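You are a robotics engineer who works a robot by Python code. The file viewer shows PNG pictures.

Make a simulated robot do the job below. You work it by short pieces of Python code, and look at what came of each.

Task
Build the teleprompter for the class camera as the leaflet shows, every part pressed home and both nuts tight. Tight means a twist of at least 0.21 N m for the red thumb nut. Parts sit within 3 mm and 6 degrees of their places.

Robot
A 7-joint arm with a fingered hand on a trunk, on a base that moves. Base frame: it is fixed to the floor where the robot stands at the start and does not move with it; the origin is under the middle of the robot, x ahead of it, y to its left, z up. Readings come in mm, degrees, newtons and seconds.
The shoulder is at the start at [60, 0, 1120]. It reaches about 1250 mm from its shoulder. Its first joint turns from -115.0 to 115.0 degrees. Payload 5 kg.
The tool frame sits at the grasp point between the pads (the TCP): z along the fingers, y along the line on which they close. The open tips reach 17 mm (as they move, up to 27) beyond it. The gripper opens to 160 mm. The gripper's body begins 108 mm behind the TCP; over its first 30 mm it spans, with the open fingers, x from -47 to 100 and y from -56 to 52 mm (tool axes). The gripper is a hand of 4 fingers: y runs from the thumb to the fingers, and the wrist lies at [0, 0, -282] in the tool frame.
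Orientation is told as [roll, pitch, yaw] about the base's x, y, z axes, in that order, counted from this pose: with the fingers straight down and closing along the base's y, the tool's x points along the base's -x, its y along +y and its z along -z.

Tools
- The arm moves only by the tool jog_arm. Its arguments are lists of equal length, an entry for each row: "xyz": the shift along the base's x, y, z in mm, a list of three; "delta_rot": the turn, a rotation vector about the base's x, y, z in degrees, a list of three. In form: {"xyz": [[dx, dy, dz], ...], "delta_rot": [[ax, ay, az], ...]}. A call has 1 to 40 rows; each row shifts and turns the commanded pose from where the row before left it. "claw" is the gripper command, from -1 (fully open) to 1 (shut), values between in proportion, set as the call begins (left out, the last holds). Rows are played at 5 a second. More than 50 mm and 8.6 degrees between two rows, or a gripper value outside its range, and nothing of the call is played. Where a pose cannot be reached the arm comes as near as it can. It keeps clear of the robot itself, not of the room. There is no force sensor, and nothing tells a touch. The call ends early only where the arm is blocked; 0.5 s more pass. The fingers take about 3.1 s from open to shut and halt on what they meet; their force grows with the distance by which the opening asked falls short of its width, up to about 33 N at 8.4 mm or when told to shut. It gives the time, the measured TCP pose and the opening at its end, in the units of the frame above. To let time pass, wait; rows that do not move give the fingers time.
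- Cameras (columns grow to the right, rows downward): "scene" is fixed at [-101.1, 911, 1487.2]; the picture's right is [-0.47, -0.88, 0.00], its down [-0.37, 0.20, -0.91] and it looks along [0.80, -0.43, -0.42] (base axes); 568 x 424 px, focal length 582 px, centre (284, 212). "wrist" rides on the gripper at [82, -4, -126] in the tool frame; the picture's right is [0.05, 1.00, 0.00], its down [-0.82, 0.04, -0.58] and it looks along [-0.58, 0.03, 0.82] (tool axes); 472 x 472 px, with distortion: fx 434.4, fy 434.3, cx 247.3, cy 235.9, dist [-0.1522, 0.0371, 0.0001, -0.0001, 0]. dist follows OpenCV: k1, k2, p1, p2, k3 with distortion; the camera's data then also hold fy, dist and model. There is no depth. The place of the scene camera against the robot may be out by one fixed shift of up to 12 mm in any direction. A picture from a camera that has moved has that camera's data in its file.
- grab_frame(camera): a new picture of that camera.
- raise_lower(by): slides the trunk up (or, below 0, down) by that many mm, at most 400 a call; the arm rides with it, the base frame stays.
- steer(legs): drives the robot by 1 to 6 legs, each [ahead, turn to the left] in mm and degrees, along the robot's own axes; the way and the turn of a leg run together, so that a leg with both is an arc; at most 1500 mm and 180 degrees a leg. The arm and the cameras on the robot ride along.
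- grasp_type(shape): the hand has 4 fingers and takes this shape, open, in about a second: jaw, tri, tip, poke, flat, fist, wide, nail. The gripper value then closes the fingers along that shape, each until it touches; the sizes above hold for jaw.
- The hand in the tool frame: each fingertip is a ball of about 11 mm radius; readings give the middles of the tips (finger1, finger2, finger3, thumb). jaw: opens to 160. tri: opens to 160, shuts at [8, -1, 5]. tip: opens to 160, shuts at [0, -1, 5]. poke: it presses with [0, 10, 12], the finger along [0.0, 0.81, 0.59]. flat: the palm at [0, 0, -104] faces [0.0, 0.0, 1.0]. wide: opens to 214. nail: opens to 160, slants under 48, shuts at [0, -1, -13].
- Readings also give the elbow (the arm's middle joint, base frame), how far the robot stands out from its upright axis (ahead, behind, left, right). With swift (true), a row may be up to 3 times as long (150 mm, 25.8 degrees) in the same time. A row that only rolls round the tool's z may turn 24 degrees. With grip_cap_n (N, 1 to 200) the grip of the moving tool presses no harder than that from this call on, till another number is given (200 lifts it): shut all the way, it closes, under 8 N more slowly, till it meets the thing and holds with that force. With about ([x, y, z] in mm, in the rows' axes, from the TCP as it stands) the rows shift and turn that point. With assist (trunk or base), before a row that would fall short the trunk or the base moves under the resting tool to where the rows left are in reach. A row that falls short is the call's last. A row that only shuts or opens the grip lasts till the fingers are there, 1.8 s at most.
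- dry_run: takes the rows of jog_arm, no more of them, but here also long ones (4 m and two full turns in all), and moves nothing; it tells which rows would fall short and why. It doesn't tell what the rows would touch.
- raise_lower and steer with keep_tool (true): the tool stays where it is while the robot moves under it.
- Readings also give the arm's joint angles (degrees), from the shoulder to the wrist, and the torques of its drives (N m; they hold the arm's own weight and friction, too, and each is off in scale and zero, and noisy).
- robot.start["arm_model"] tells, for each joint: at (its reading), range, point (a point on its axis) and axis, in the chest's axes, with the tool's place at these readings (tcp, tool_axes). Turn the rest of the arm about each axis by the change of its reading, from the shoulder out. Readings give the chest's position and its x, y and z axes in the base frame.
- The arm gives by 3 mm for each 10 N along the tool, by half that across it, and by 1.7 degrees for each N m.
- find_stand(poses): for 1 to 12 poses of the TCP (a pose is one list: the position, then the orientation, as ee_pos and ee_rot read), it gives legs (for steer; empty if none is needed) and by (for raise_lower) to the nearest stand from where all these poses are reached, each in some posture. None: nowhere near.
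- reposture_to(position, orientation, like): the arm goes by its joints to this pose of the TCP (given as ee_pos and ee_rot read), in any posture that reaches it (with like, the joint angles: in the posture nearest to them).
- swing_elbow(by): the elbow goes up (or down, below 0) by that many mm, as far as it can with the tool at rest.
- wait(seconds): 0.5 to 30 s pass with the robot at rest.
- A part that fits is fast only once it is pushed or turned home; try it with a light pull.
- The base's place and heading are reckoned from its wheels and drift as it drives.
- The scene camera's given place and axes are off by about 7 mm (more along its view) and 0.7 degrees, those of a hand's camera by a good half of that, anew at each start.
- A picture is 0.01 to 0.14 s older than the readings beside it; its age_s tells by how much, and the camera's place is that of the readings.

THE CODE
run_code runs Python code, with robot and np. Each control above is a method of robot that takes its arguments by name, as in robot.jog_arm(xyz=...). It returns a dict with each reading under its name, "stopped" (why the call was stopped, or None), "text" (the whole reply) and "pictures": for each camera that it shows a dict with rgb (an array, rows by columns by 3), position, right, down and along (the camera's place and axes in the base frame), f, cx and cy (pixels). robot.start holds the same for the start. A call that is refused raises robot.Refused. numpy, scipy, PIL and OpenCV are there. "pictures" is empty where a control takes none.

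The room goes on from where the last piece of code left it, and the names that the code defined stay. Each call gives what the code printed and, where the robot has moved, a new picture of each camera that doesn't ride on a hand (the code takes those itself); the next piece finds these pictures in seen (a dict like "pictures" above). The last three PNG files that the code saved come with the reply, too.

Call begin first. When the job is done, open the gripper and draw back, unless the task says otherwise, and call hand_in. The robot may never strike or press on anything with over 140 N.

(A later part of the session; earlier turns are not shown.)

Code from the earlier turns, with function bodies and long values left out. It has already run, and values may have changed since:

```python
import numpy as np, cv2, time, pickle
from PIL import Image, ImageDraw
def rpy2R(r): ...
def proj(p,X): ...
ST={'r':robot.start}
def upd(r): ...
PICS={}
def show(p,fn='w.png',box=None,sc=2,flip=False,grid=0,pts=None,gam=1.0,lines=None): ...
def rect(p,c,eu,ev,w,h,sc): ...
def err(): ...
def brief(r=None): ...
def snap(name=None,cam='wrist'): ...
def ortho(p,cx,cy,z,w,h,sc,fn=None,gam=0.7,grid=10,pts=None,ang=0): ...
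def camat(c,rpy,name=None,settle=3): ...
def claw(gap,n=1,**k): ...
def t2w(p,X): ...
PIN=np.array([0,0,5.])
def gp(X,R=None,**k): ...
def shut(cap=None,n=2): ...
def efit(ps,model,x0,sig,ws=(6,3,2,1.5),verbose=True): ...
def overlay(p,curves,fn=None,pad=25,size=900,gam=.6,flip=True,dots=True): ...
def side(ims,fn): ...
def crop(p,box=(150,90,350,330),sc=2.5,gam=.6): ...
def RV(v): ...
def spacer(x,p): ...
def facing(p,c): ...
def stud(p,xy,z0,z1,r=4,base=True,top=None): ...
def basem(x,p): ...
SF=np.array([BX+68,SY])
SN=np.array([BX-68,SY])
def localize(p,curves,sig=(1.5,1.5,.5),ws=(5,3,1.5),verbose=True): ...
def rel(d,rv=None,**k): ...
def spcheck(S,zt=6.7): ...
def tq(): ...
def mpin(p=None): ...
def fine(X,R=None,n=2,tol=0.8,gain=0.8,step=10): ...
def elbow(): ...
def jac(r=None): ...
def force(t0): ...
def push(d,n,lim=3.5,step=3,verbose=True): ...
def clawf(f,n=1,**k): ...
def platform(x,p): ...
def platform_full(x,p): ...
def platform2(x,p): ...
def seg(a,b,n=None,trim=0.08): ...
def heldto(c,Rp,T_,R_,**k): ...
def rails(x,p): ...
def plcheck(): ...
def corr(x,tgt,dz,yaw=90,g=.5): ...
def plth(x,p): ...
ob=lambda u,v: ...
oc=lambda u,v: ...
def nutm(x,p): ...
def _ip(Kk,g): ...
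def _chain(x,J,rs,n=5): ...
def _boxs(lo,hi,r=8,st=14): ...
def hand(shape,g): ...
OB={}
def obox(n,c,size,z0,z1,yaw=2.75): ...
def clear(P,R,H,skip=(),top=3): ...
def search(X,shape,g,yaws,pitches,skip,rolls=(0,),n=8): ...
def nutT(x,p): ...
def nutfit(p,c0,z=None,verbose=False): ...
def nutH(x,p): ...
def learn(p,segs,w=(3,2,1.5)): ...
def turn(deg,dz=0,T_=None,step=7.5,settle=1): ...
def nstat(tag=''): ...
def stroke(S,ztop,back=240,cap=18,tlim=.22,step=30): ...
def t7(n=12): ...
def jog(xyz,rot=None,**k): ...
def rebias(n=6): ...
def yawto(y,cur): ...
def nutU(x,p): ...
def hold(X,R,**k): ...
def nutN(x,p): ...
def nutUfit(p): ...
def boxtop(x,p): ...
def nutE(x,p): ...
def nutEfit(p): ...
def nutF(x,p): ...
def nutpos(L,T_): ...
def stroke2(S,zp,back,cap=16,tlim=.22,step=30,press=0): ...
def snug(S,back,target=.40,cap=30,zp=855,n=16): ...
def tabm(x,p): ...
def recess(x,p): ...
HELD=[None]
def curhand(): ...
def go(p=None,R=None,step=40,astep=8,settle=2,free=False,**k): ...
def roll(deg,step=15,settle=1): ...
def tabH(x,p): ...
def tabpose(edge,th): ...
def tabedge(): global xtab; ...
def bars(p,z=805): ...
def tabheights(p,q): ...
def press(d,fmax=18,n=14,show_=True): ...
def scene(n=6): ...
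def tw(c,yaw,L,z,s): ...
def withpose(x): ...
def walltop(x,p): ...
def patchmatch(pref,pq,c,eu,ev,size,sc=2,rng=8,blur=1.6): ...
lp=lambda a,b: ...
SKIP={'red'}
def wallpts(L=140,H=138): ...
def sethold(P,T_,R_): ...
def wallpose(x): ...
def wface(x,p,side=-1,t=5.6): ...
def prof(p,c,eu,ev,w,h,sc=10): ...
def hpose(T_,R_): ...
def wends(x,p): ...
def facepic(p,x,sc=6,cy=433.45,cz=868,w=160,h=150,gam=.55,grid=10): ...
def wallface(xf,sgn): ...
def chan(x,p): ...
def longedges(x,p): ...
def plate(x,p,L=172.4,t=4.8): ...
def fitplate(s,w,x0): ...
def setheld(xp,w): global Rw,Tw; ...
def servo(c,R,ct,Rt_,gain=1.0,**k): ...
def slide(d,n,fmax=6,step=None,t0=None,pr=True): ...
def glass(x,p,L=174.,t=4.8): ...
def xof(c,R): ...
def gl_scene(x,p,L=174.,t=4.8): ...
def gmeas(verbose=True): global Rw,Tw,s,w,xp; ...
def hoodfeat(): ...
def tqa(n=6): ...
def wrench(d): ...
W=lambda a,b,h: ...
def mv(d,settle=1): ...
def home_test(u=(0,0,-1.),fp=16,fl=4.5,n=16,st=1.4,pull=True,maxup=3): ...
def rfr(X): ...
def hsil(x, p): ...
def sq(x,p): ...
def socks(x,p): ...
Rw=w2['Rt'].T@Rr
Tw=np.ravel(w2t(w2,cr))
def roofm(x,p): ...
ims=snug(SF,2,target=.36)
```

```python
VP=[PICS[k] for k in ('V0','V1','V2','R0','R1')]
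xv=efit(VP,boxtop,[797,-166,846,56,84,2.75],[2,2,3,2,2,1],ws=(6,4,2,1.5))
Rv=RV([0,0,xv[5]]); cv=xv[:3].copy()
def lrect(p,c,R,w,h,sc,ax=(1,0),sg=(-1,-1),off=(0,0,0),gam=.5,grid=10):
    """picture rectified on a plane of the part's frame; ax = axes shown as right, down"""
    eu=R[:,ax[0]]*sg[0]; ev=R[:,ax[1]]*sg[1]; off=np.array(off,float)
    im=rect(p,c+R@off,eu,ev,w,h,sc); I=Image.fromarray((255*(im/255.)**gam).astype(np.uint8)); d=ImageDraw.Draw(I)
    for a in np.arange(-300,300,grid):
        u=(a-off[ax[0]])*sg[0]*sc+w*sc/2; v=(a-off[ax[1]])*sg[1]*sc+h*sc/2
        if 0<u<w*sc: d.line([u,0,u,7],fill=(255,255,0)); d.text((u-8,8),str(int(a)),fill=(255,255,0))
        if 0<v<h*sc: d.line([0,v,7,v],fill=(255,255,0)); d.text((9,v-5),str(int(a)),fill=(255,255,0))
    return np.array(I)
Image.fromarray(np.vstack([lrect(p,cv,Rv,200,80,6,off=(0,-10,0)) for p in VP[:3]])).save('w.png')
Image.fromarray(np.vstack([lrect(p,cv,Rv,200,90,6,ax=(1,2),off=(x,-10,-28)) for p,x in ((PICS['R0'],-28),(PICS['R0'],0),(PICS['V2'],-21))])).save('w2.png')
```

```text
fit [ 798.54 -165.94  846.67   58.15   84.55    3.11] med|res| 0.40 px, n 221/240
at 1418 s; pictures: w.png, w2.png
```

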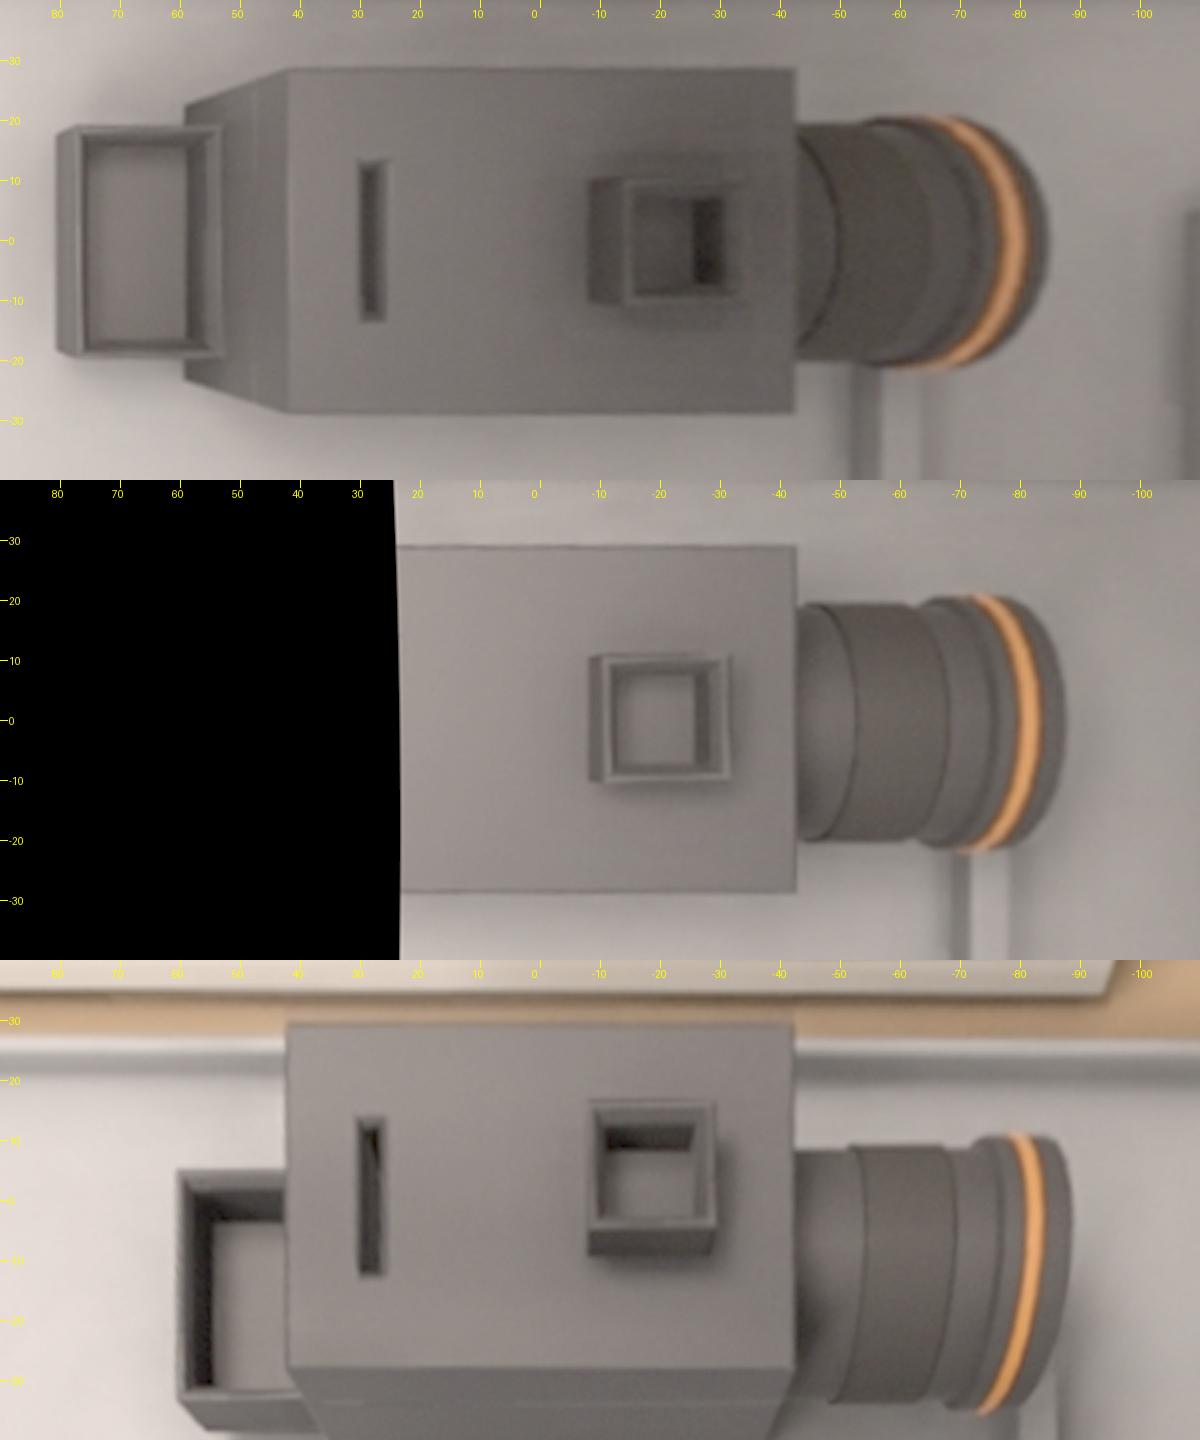

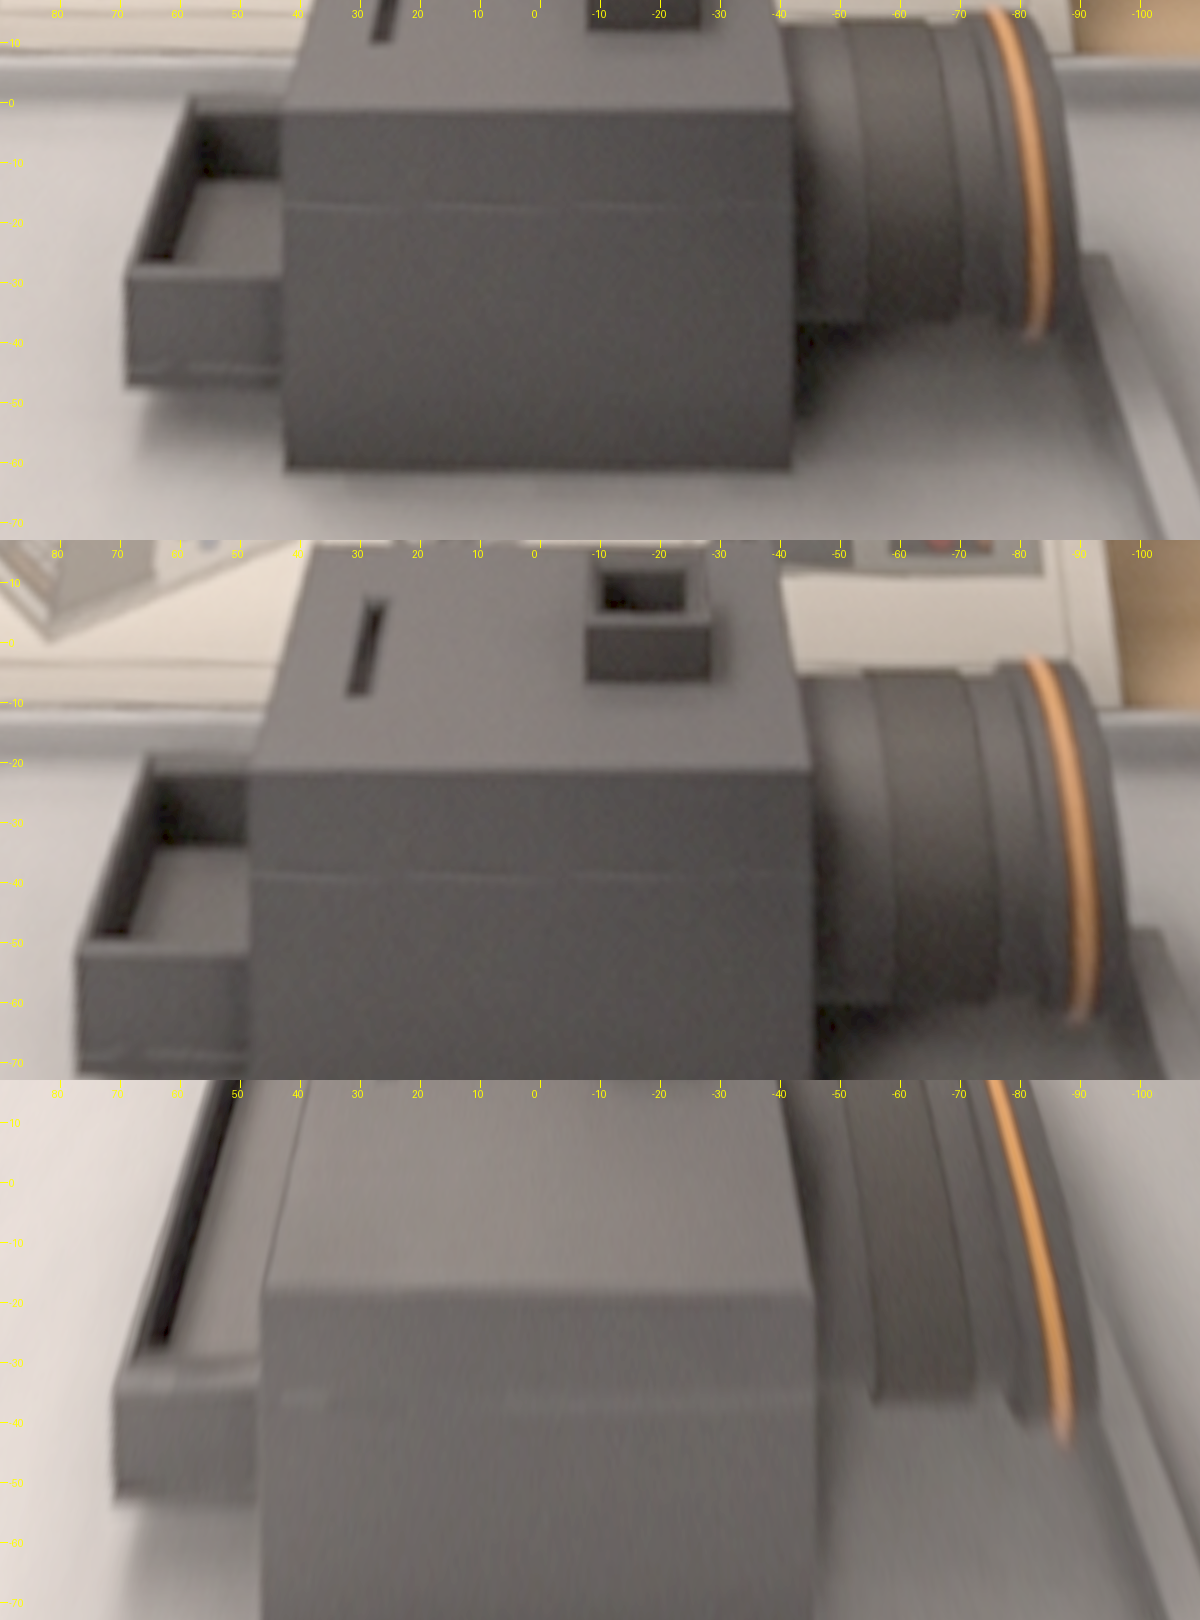

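```python
def rim(x,p):
    cx,cy,z,lx,ly,yaw=x; R=RV([0,0,yaw]); W=lambda a,b:np.array([cx,cy,z])+R@np.array([a*lx/2,b*ly/2,0])
    return [seg(W(-1,-1),W(1,-1),12,.15),seg(W(1,-1),W(1,1),12,.15),seg(W(-1,1),W(-1,-1),12,.15)]
for k in ('Q2','H0','H1'):
    p=PICS[k]; print(k, [nutfit(p,[S[0],S[1],853.8])[0].round(2) for S in (SF,SN)])
Image.fromarray(np.hstack([ortho(PICS[k],608,264,846,110,90,6,None,gam=.55,grid=5) for k in ('Q2','H0','H1')])).save('w.png')
obox('cam',cv,(57.5,84.5),785,846.7,xv[5]); obox('lens',cv+Rv@[0,-67,0],(48,50),792,840,xv[5]); obox('camB',cv+Rv@[0,56,0],(46,28),795,815,xv[5])
SKIP.clear(); SKIP.add('cam')
Rg=rpy2R([1.3,0,xv[5]-90]); G=cv+Rv@[0,-5,-15]
print(clear(G-Rg@PIN,Rg,hand('jaw',72),{'cam'},4))
gp([780,-170,950],Rg); claw(72,6); gp(G+[0,0,50],Rg); print(brief(),mpin())
w=snap('w1'); show(w,'w2.png',sc=2,flip=True,gam=.6)
xv1=efit(w,boxtop,xv,[2,2,.05,.05,.05,.5],ws=(5,3,2))
```

```text
Q2 [array([675.64, 264.15, 853.8 ]), array([539.27, 263.95, 853.8 ])]
H0 [array([676.53, 263.42, 853.8 ]), array([540.09, 263.5 , 853.8 ])]
H1 [array([676.47, 262.76, 853.8 ]), array([540.14, 262.98, 853.8 ])]
[(np.float64(12.9), 'lens', 'f3'), (np.float64(22.8), 'camB', 'f1'), (np.float64(34.1), 'floor', 'thumb'), (np.float64(35.0), 'leaf', 'f1')]
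t 1425.1 pos [ 799.2  -170.02  886.8 ] rpy [  1.    0.1 -86.6] gap 71.4 err [0.51 0.92 0.13] [0.08 0.31 0.29] 
None [ 799.52 -170.68  881.95]
fit [ 798.54 -165.94  846.69   58.19   84.55    3.09] med|res| 0.12 px, n 48/48
at 1425 s; pictures: scene, w.png, w2.png
```

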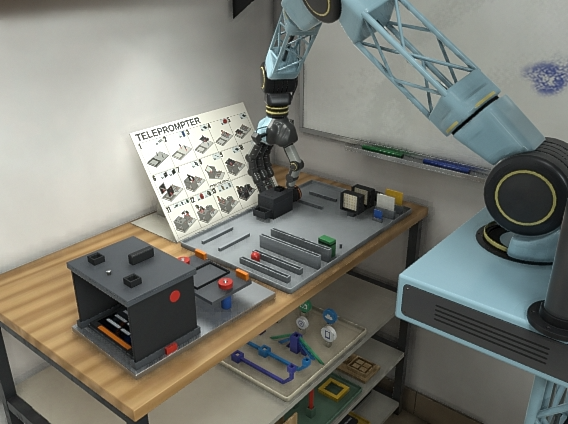

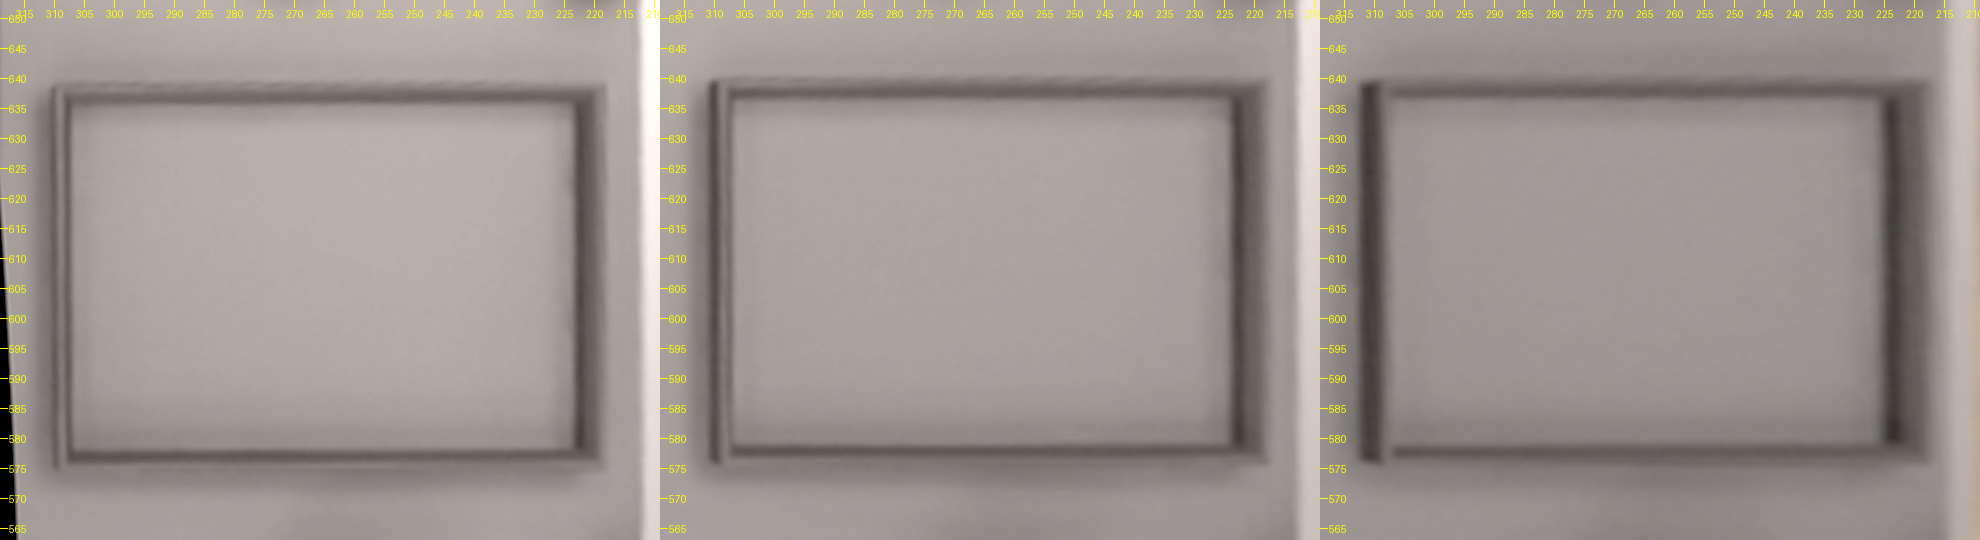

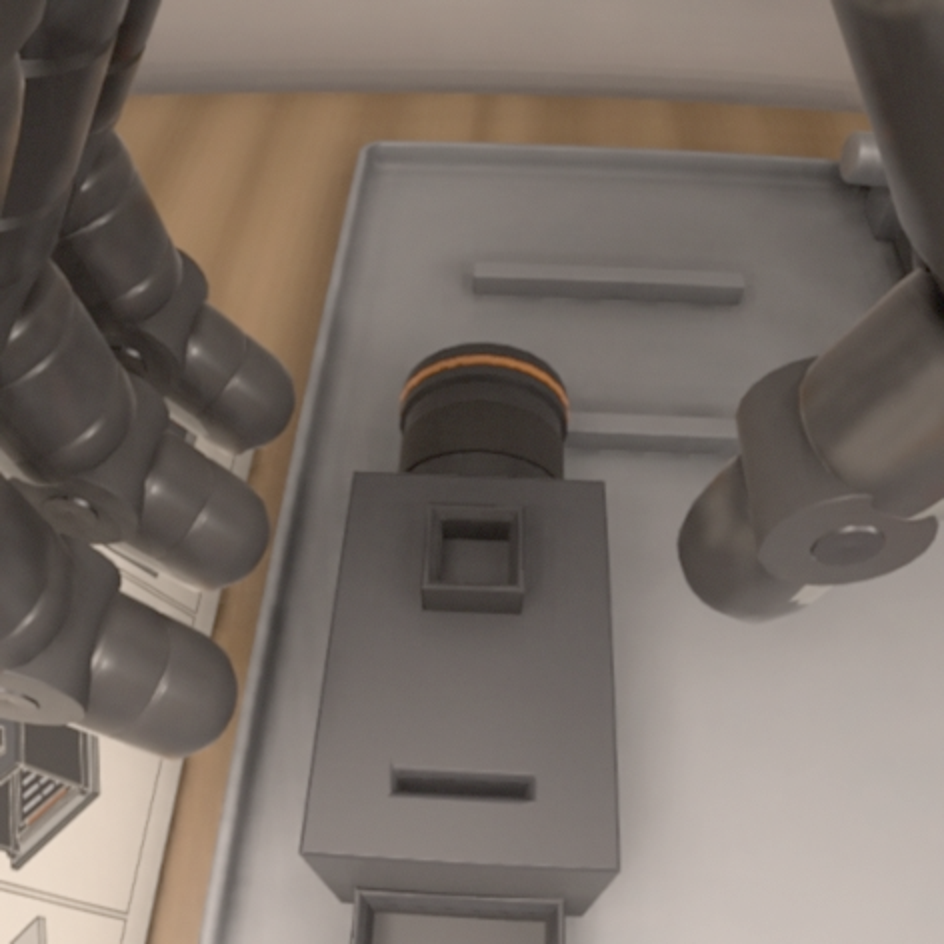

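```python
gp(G+[-.5,-.5,0],step=12); print(mpin()); t0=tq()
shut(30,3); print(brief(), force(t0)[:3].round(1), ST['r']['fingertips'])
w2=snap('w2'); t0=tq()
for i in range(3):
    mv([0,0,5],1); print(mpin(),force(t0).round(2),ST['r']['finger_gap'])
rel([0,0,30],step=12)
w=snap('w3'); side([crop(w2,(0,0,472,472),2,.6),crop(w,(0,0,472,472),2,.6)],'w.png')
def camtop(x,p):
    c,R=wallpose(x); W=lambda a,b,z=0:c+R@np.array([a*29,b*42.25,z])
    S=lambda a,b:c+R@np.array([a*10.2,-18+b*10.2,10])
    return [seg(W(-1,-1),W(1,-1),12,.1),seg(W(1,-1),W(1,1),16,.1),seg(W(1,1),W(-1,1),12,.1),seg(W(-1,1),W(-1,-1),16,.1)]
xp=efit(w2,camtop,np.r_[cv,xv[5],0,0],[2,2,.5,1,.3,.3],ws=(5,3,2)); setheld(xp,w2)
xp=efit(w,camtop,xof(np.ravel(t2w(w,Tw)),w['Rt']@Rw),[1,1,.5,1,.5,.5],ws=(5,3,2)); setheld(xp,w)
```

```text
[ 797.59 -170.02  830.62]
t 1429.5 pos [ 796.86 -170.04  836.9 ] rpy [  1.    0.1 -86.6] gap 52.5 err [-1.33  1.39  0.23] [0.08 0.31 0.29] 
None [ 0.   0.6 -5.1] [[30.1, 36.9, 5.3], [0.4, 36.4, 5.2], [-30.5, 36.6, 6.0], [0.1, -37.8, 3.9]]
[ 797.53 -170.45  837.06] [-0.38 -0.15  0.01  0.01 -0.   -0.  ] 52.5
[ 797.88 -169.86  842.46] [-0.07 -0.37 -0.75  0.11 -0.07  0.08] 52.5
[ 796.64 -169.29  847.03] [-0.07  0.16 -0.54 -0.01  0.03 -0.05] 52.5
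fit [ 796.98 -166.7   847.35    3.68   -0.54    0.  ] med|res| 0.10 px, n 56/56
held [ 3.9   0.02 -9.97] [179.34  -1.02  89.74]
fit [ 797.77 -166.76  893.24    3.58   -0.47    0.02] med|res| 0.12 px, n 56/56
held [  3.93   0.05 -10.02] [179.44  -1.17  89.8 ]
at 1434 s; pictures: scene, w.png
```

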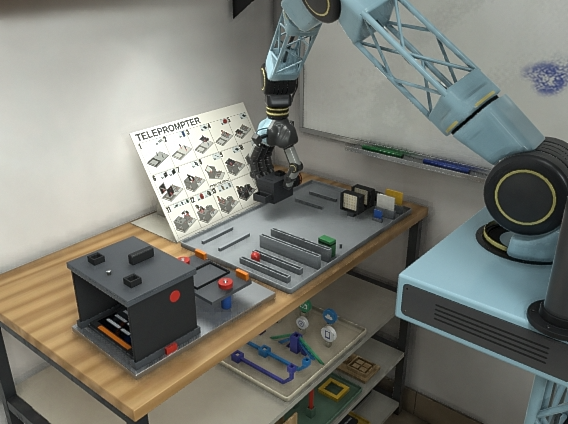

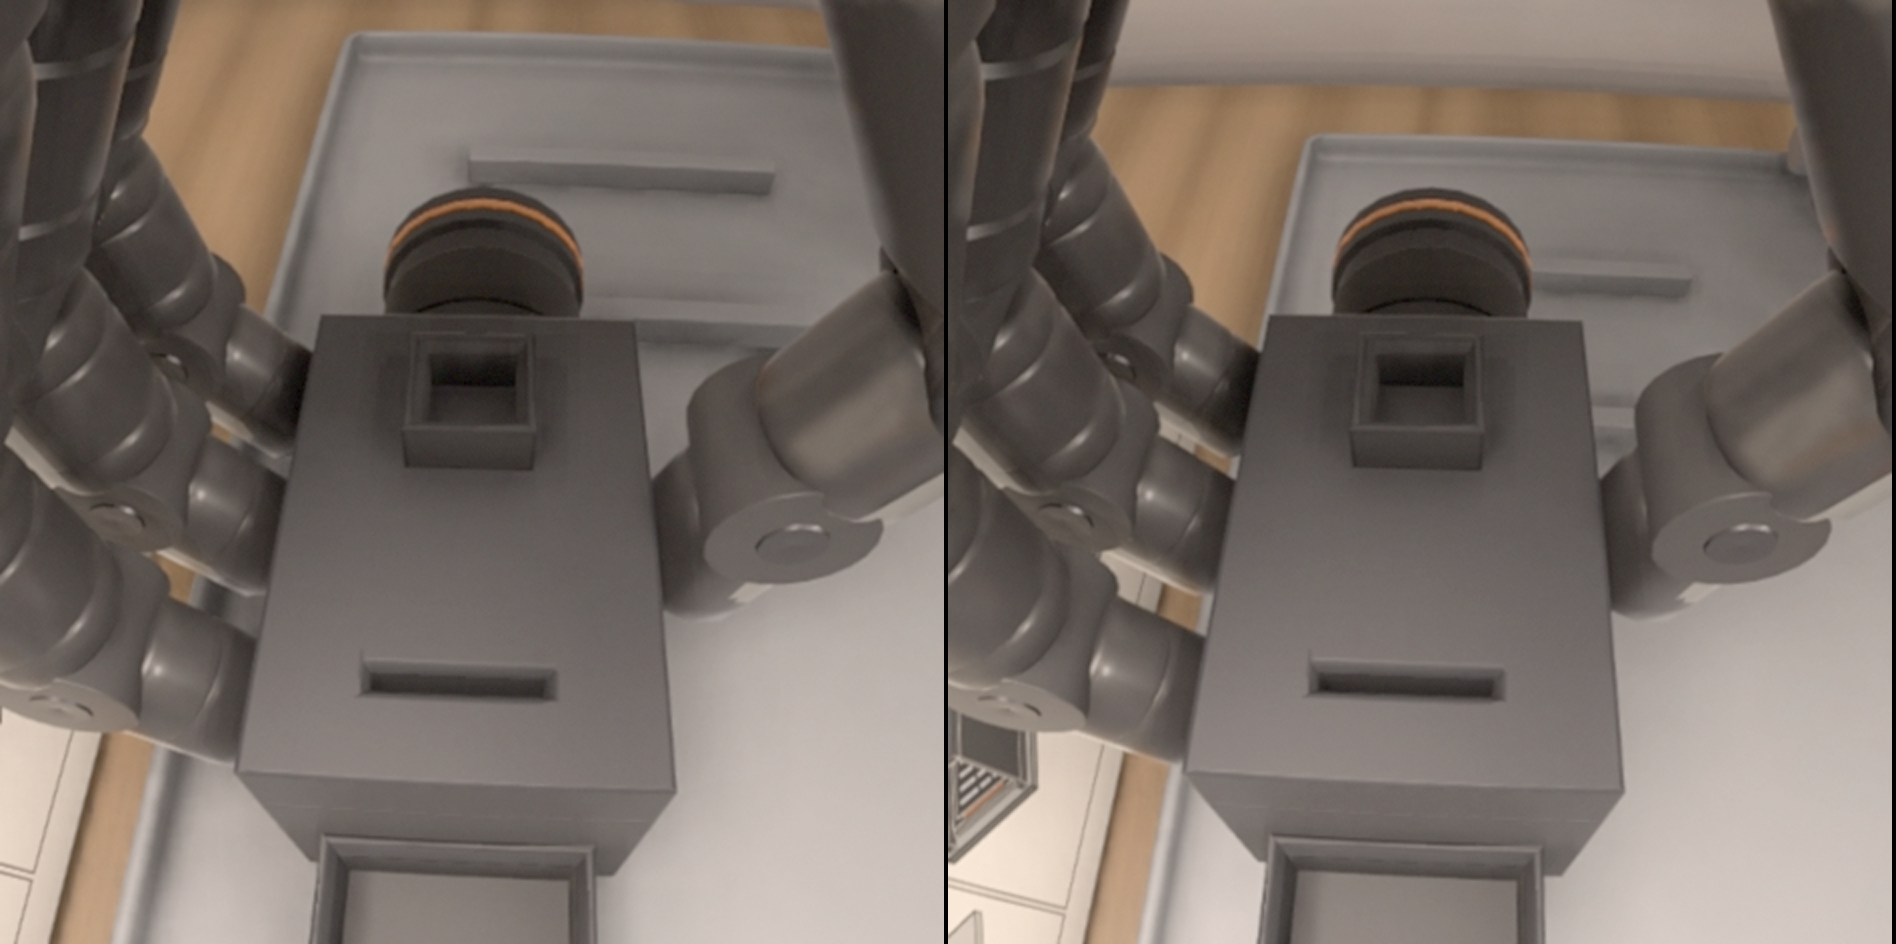

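```python
P=[[a,b,-h,8] for a in (-21,21) for b in (-34,0,34) for h in (8,52)]+[[0,-68,-30,24],[-14,62,-42,9],[14,62,-42,9]]
sethold(P,Tw,Rw)
for k in ('cam','lens','camB'): OB.pop(k)
SKIP.clear()
heldto([780,-120,960],RV([0,0,3]),Tw,Rw,settle=0)
heldto([700,100,960],RV([0,0,85]),Tw,Rw,settle=0)
heldto([640,210,960],RV([0,0,170]),Tw,Rw,settle=0); print(elbow(),ST['r']['joint angles'])
RC180=RV([0,0,180])
heldto([608.1,254,945],RC180,Tw,Rw,settle=0); heldto([608.1,254,925],RC180,Tw,Rw,settle=0,step=10)
heldto([608.1,262.5,915],RC180,Tw,Rw,settle=3,step=6); print(hpose(Tw,Rw),err())
w=snap('w5'); s=scene(8); show(w,'w.png',sc=2,flip=True,gam=.6)
xp=efit(w,camtop,xof(np.ravel(t2w(w,Tw)),w['Rt']@Rw),[1,1,.5,1,.5,.5],ws=(5,3,2)); setheld(xp,w)
def cambox(x,p):
    c,R=wallpose(x); W=lambda a,b,z=0:c+R@np.array([a*29,b*42.25,-z*60.6])
    return [seg(W(1,1,1),W(1,-1,1),16),seg(W(1,1,0.55),W(1,1,1),6),seg(W(1,-1,1),W(-1,-1,1),12),seg(W(1,-1,0.55),W(1,-1,1),6)]
overlay(s,cambox(xp,s)+rim([608.1,263.35,846,64,91.7,0],s),'s.png',size=1000,pad=30,gam=.55)
```

```text
[ 321.66   79.47 1538.  ] [-12.4, 28.7, 6.2, 107.9, -3.9, 44.7, -146.8]
(array([608.29, 266.3 , 916.06]), array([   0.04,    0.07, -179.9 ])) (array([0.19, 3.8 , 1.06]), array([-0.04, -0.07,  0.1 ]))
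fit [ 608.18  266.08  915.51 -180.21    0.57    0.14] med|res| 0.13 px, n 56/56
held [ 3.59 -0.4  -9.84] [179.91  -1.24  90.07]
at 1443 s; pictures: scene, w.png, s.png
```

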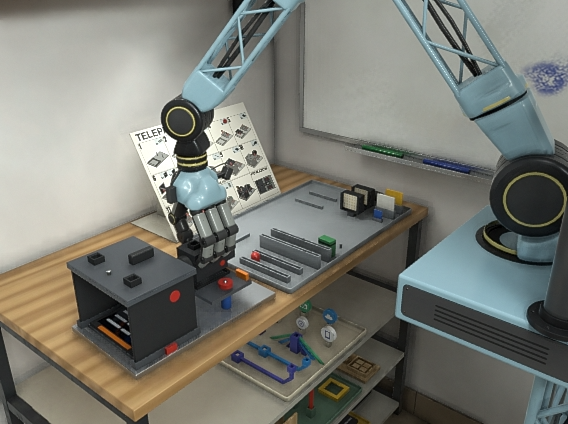

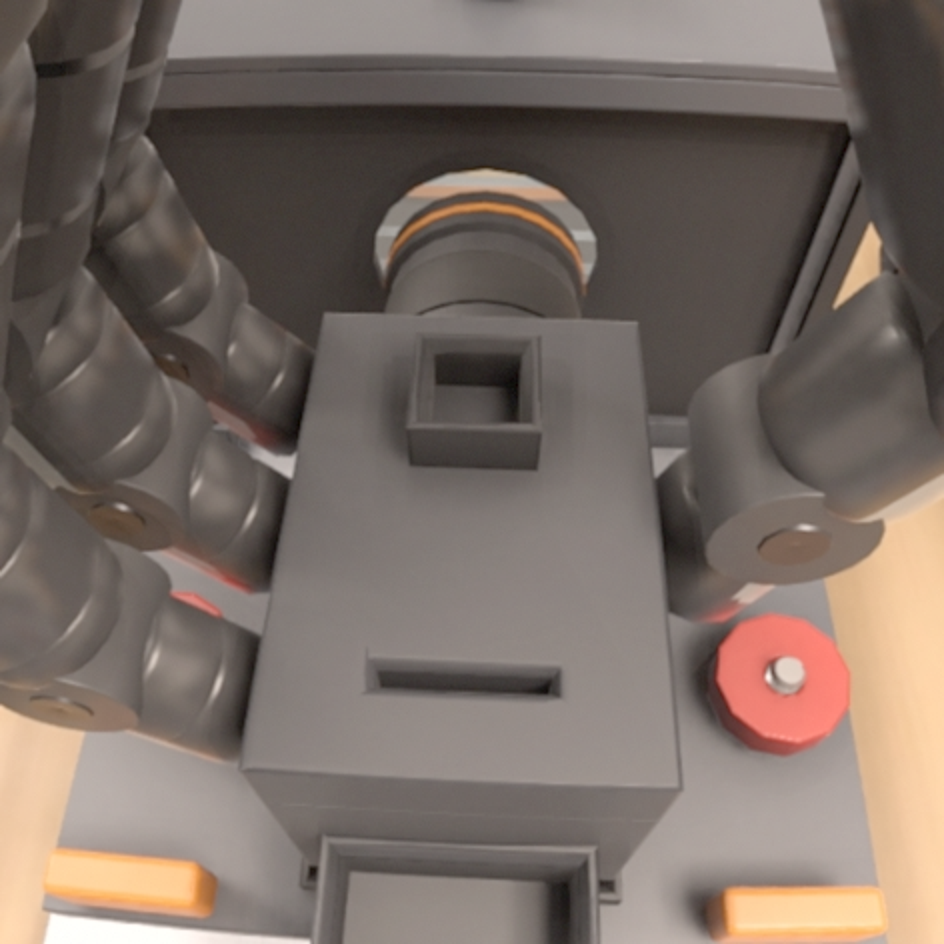

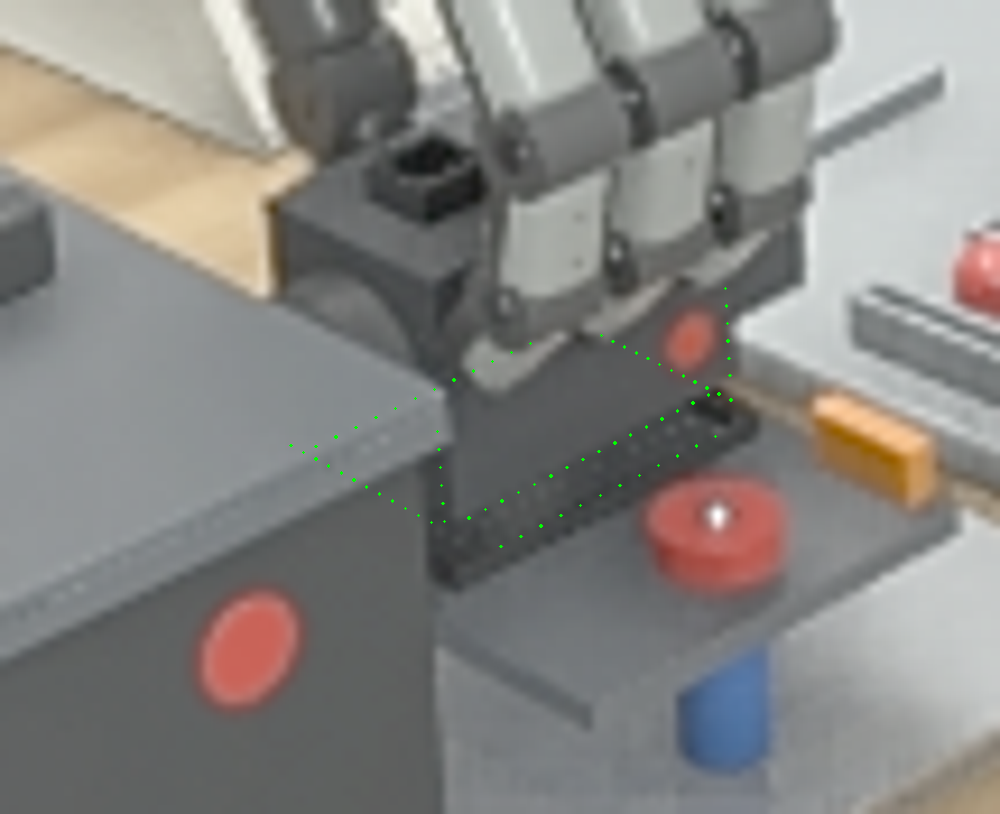

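```python
def camchk():
    global w,xp
    w=snap('w5'); xp=efit(w,camtop,xof(np.ravel(t2w(w,Tw)),w['Rt']@Rw),[1,1,.5,1,.5,.5],ws=(4,2.5,2))
    c,_=nutfit(w,[SF[0],SF[1],853.8]); d=np.r_[np.array(SF[:2])-c[:2],0]; cc,R=wallpose(xp)
    print('nut offset',d,'bottom',cc+d+R@[0,0,-60.6]); return cc+d,R
c,R=camchk()
servo(c,R,[608.1,263.3,910],RC180,gain=.9)
c,R=camchk()
```

```text
fit [608.17 266.1  915.47 179.78   0.55   0.17] med|res| 0.13 px, n 56/56
nut offset [-0.22 -1.42  0.  ] bottom [608.13 264.1  854.87]
fit [ 607.89  263.84  911.13 -179.7    -0.06    0.13] med|res| 0.15 px, n 56/56
nut offset [-0.1  -0.29  0.  ] bottom [607.93 263.62 850.53]
at 1444 s; pictures: scene
```

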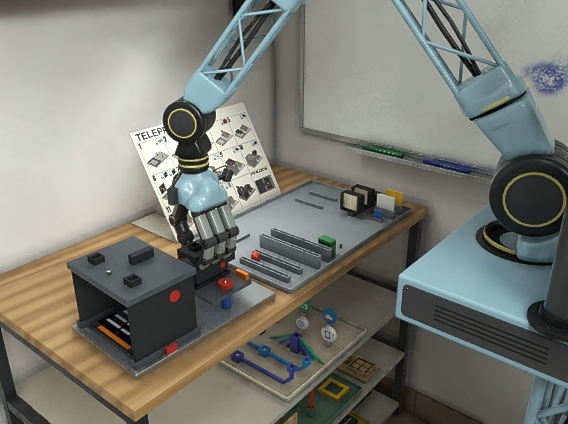

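```python
rel([0.1,-.3,0],[0,0,-.25],free=True,settle=0)
t0=tq()
for i in range(12):
    mv([0,0,-1.3]); f=force(t0); print(hpose(Tw,Rw)[0].round(1),f.round(2))
    if f[2]>4: break
print(hpose(Tw,Rw))
```

```text
[608.2 264.5 909.8] [ 0.61  0.14 -1.14  0.03 -0.05  0.04]
[607.9 262.7 907.4] [ 1.04  0.1  -0.95  0.07 -0.   -0.01]
[608.3 264.4 906.9] [ 0.41  0.4  -0.48  0.08  0.08  0.07]
[609.3 265.5 906.3] [ 0.26  0.3  -0.71 -0.06  0.01  0.05]
[608.8 264.7 905.4] [0.31 1.51 0.57 0.06 0.01 0.02]
[608.7 264.7 905.2] [ 0.88  4.43  4.02 -0.03  0.1   0.06]
(array([608.75, 264.74, 905.23]), array([ -0.09,   0.14, 179.93]))
at 1448 s; pictures: scene
```

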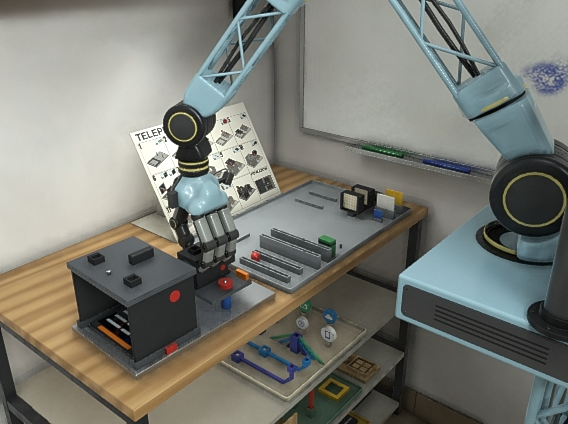

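```python
mv([0.2,1.2,0]); 
for i in range(8):
    mv([0,0,-1.1]); f=force(t0); print(hpose(Tw,Rw)[0].round(1),f.round(2))
    if f[2]>6: break
    if abs(f[1])>2.5 or abs(f[0])>2.5: mv([np.clip(f[0]*.15,-.7,.7),np.clip(f[1]*.15,-.7,.7),0])
```

```text
[610.  265.2 903.2] [-2.02  3.18  3.8   0.09  0.12 -0.02]
[608.6 265.5 902.1] [ 0.56 -0.66  4.53 -0.13  0.13 -0.02]
[608.7 265.4 901.8] [ 0.43 -1.18  7.05 -0.19  0.17  0.05]
at 1451 s; pictures: scene
```

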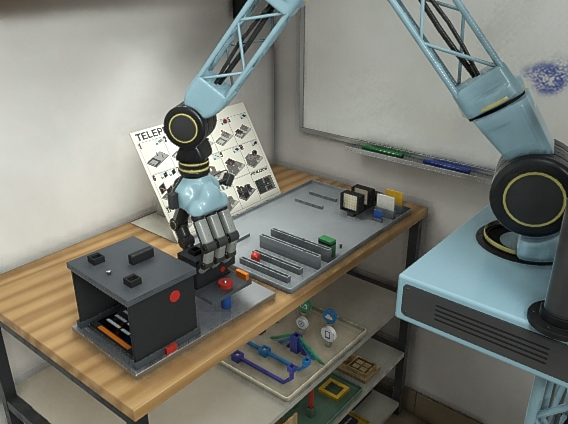

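```python
mv([0,0,1.5]); print(force(t0)[:3])
t1=home_test(fp=20,fl=9)
print(hpose(Tw,Rw),err(),force(t0)[:3])
c,R=camchk(); print(xof(c,R))
```

```text
[0.87 0.09 3.48]
press [(0.3, 3.8), (-0.1, 6.2), (-0.3, 9.1), (-0.3, 11.8), (-0.1, 16.8), (0.1, 21.2)]
pull [(-0.1, 19.2), (-0.3, 14.1), (-0.3, 10.5), (-0.4, 7.0), (-0.5, 5.1), (-0.4, -0.5), (-0.4, -5.2), (-0.6, -6.9), (-0.7, -10.7)]
(array([607.87, 264.3 , 901.12]), array([ -0.19,   0.04, 179.83])) (array([-0.79,  1.35, -3.35]), array([ 0.17, -0.12,  0.15])) [-0.99 -1.33 -7.18]
fit [607.67 264.43 900.87 180.16  -0.89   0.21] med|res| 0.11 px, n 56/56
nut offset [-0.05 -0.34  0.  ] bottom [607.85 265.04 840.28]
[ 607.63  264.1   900.87 -179.84   -0.89    0.21]
at 1460 s; pictures: scene
```

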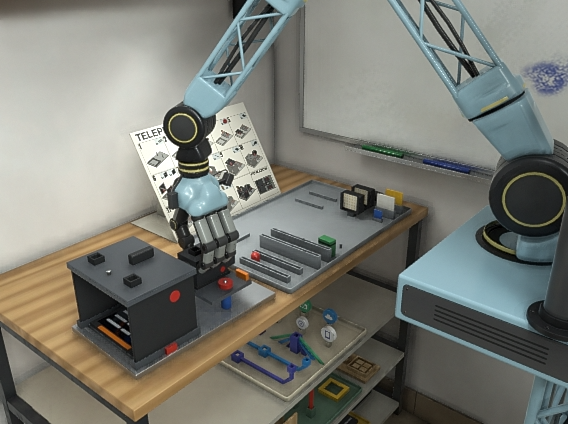

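```python
mv([0,0,-3]); mv([0,0,-3.5]); print(force(t0)[:3]); mv([0,0,3.3]); print(force(t0)[:3])
claw(76,4); HELD[0]=None; rel([0,-3,50],free=True,step=15)
VC=np.array([608.1,263.6,901.2])
obox('cam',VC,(58,84.5),840,901.2,0); obox('lens',VC+[0,67,0],(48,50),847,895,0); obox('camB',VC+[0,-56,0],(46,28),850,872,0); obox('shoe',VC+[0,18,0],(20.5,20.5),901,911.2,0)
rel([0,-30,30]); claw(120,4)
camat([608,150,1075],[0,0,90],'U0'); camat([608,200,1085],[0,0,90],'U1')
gp([608,250,1000],[0,0,0]); camat([520,250,1100],[0,0,0],'U2')
side([crop(PICS[k],(0,0,472,472),1.4,.55) for k in ['U0','U1','U2']],'w.png'); print(brief())
```

```text
[-1.48 -1.97  4.7 ]
[-0.71 -0.87  3.12]
t 1473.2 pos [596.37 253.82 978.2 ] rpy [0.  0.  0.3] gap 118.9 err [-0.75  2.68  1.72] [0.  0.  0.3] 
None
at 1473 s; pictures: scene, w.png
```

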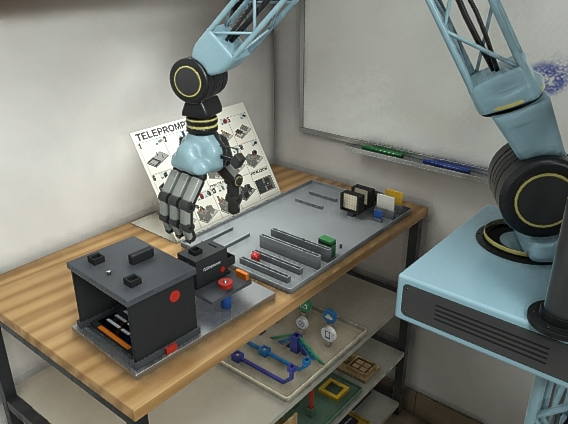

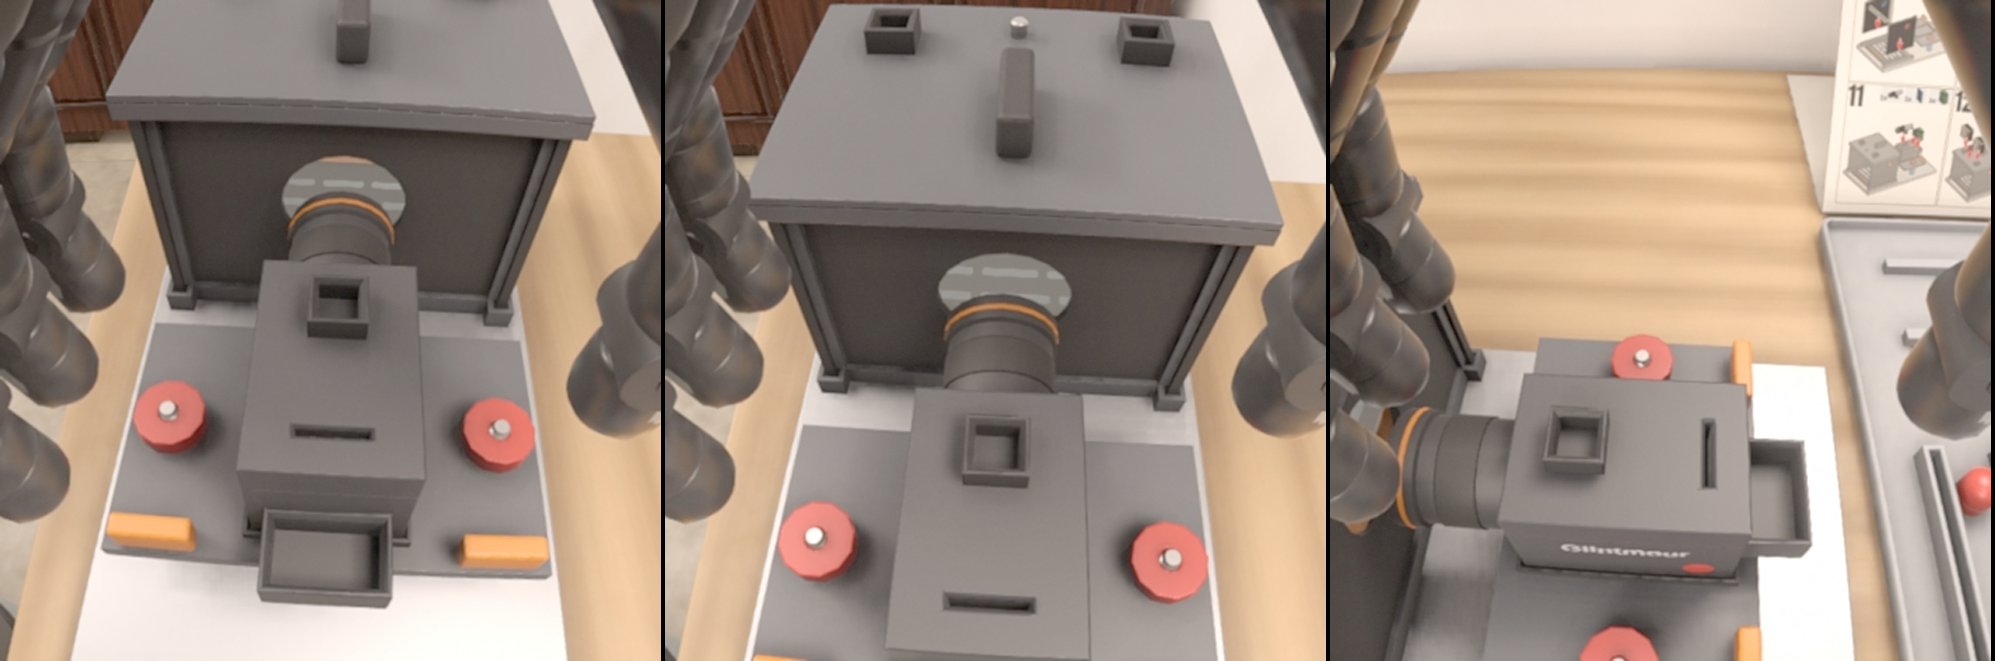

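```python
gp([600,100,1000],[0,0,-45],settle=0); gp([580,-50,960],[0,0,-90]); claw(140,3)
camat([535,40,1030],[0,0,-90],'M0')
camat([560,-200,1020],[0,0,-90],'M1'); camat([640,-250,1040],[0,0,-90],'M2'); camat([560,-285,1050],[0,0,-90],'M3')
print(brief(),elbow())
side([crop(PICS[k],(0,0,472,472),2,.55) for k in ['M0','M1']],'w.png');side([crop(PICS[k],(0,0,472,472),2,.55) for k in ['M2','M3']],'w2.png')
L=[]
for k,p in PICS.items():
    if p.get('cam')!='wrist': continue
    c=np.array([632,-392,810.]); d=c-p['position']; q=proj(p,c)[0]
    if d@p['along']>0 and 30<q[0]<440 and 30<q[1]<440 and np.linalg.norm(d)<420: L.append((k,(-d).round().tolist()))
print(L)
```

```text
t 1483.8 pos [ 561.38 -360.65  926.9 ] rpy [  0.1   0.  -89.6] gap 140.7 err [0.24 1.47 0.42] [ 0.  -0.1  0.4] 
None [ 353.71  -84.81 1513.1 ]
[('T-330', [4.0, 91.0, 335.0]), ('Y8', [-72.0, 41.0, 271.0]), ('Y10', [-232.0, 63.0, 240.0]), ('R2', [1.0, 332.0, 230.0]), ('V1', [159.0, 272.0, 271.0]), ('M1', [-72.0, 193.0, 212.0]), ('M2', [8.0, 143.0, 231.0]), ('M3', [-73.0, 108.0, 241.0])]
at 1484 s; pictures: scene, w.png, w2.png
```

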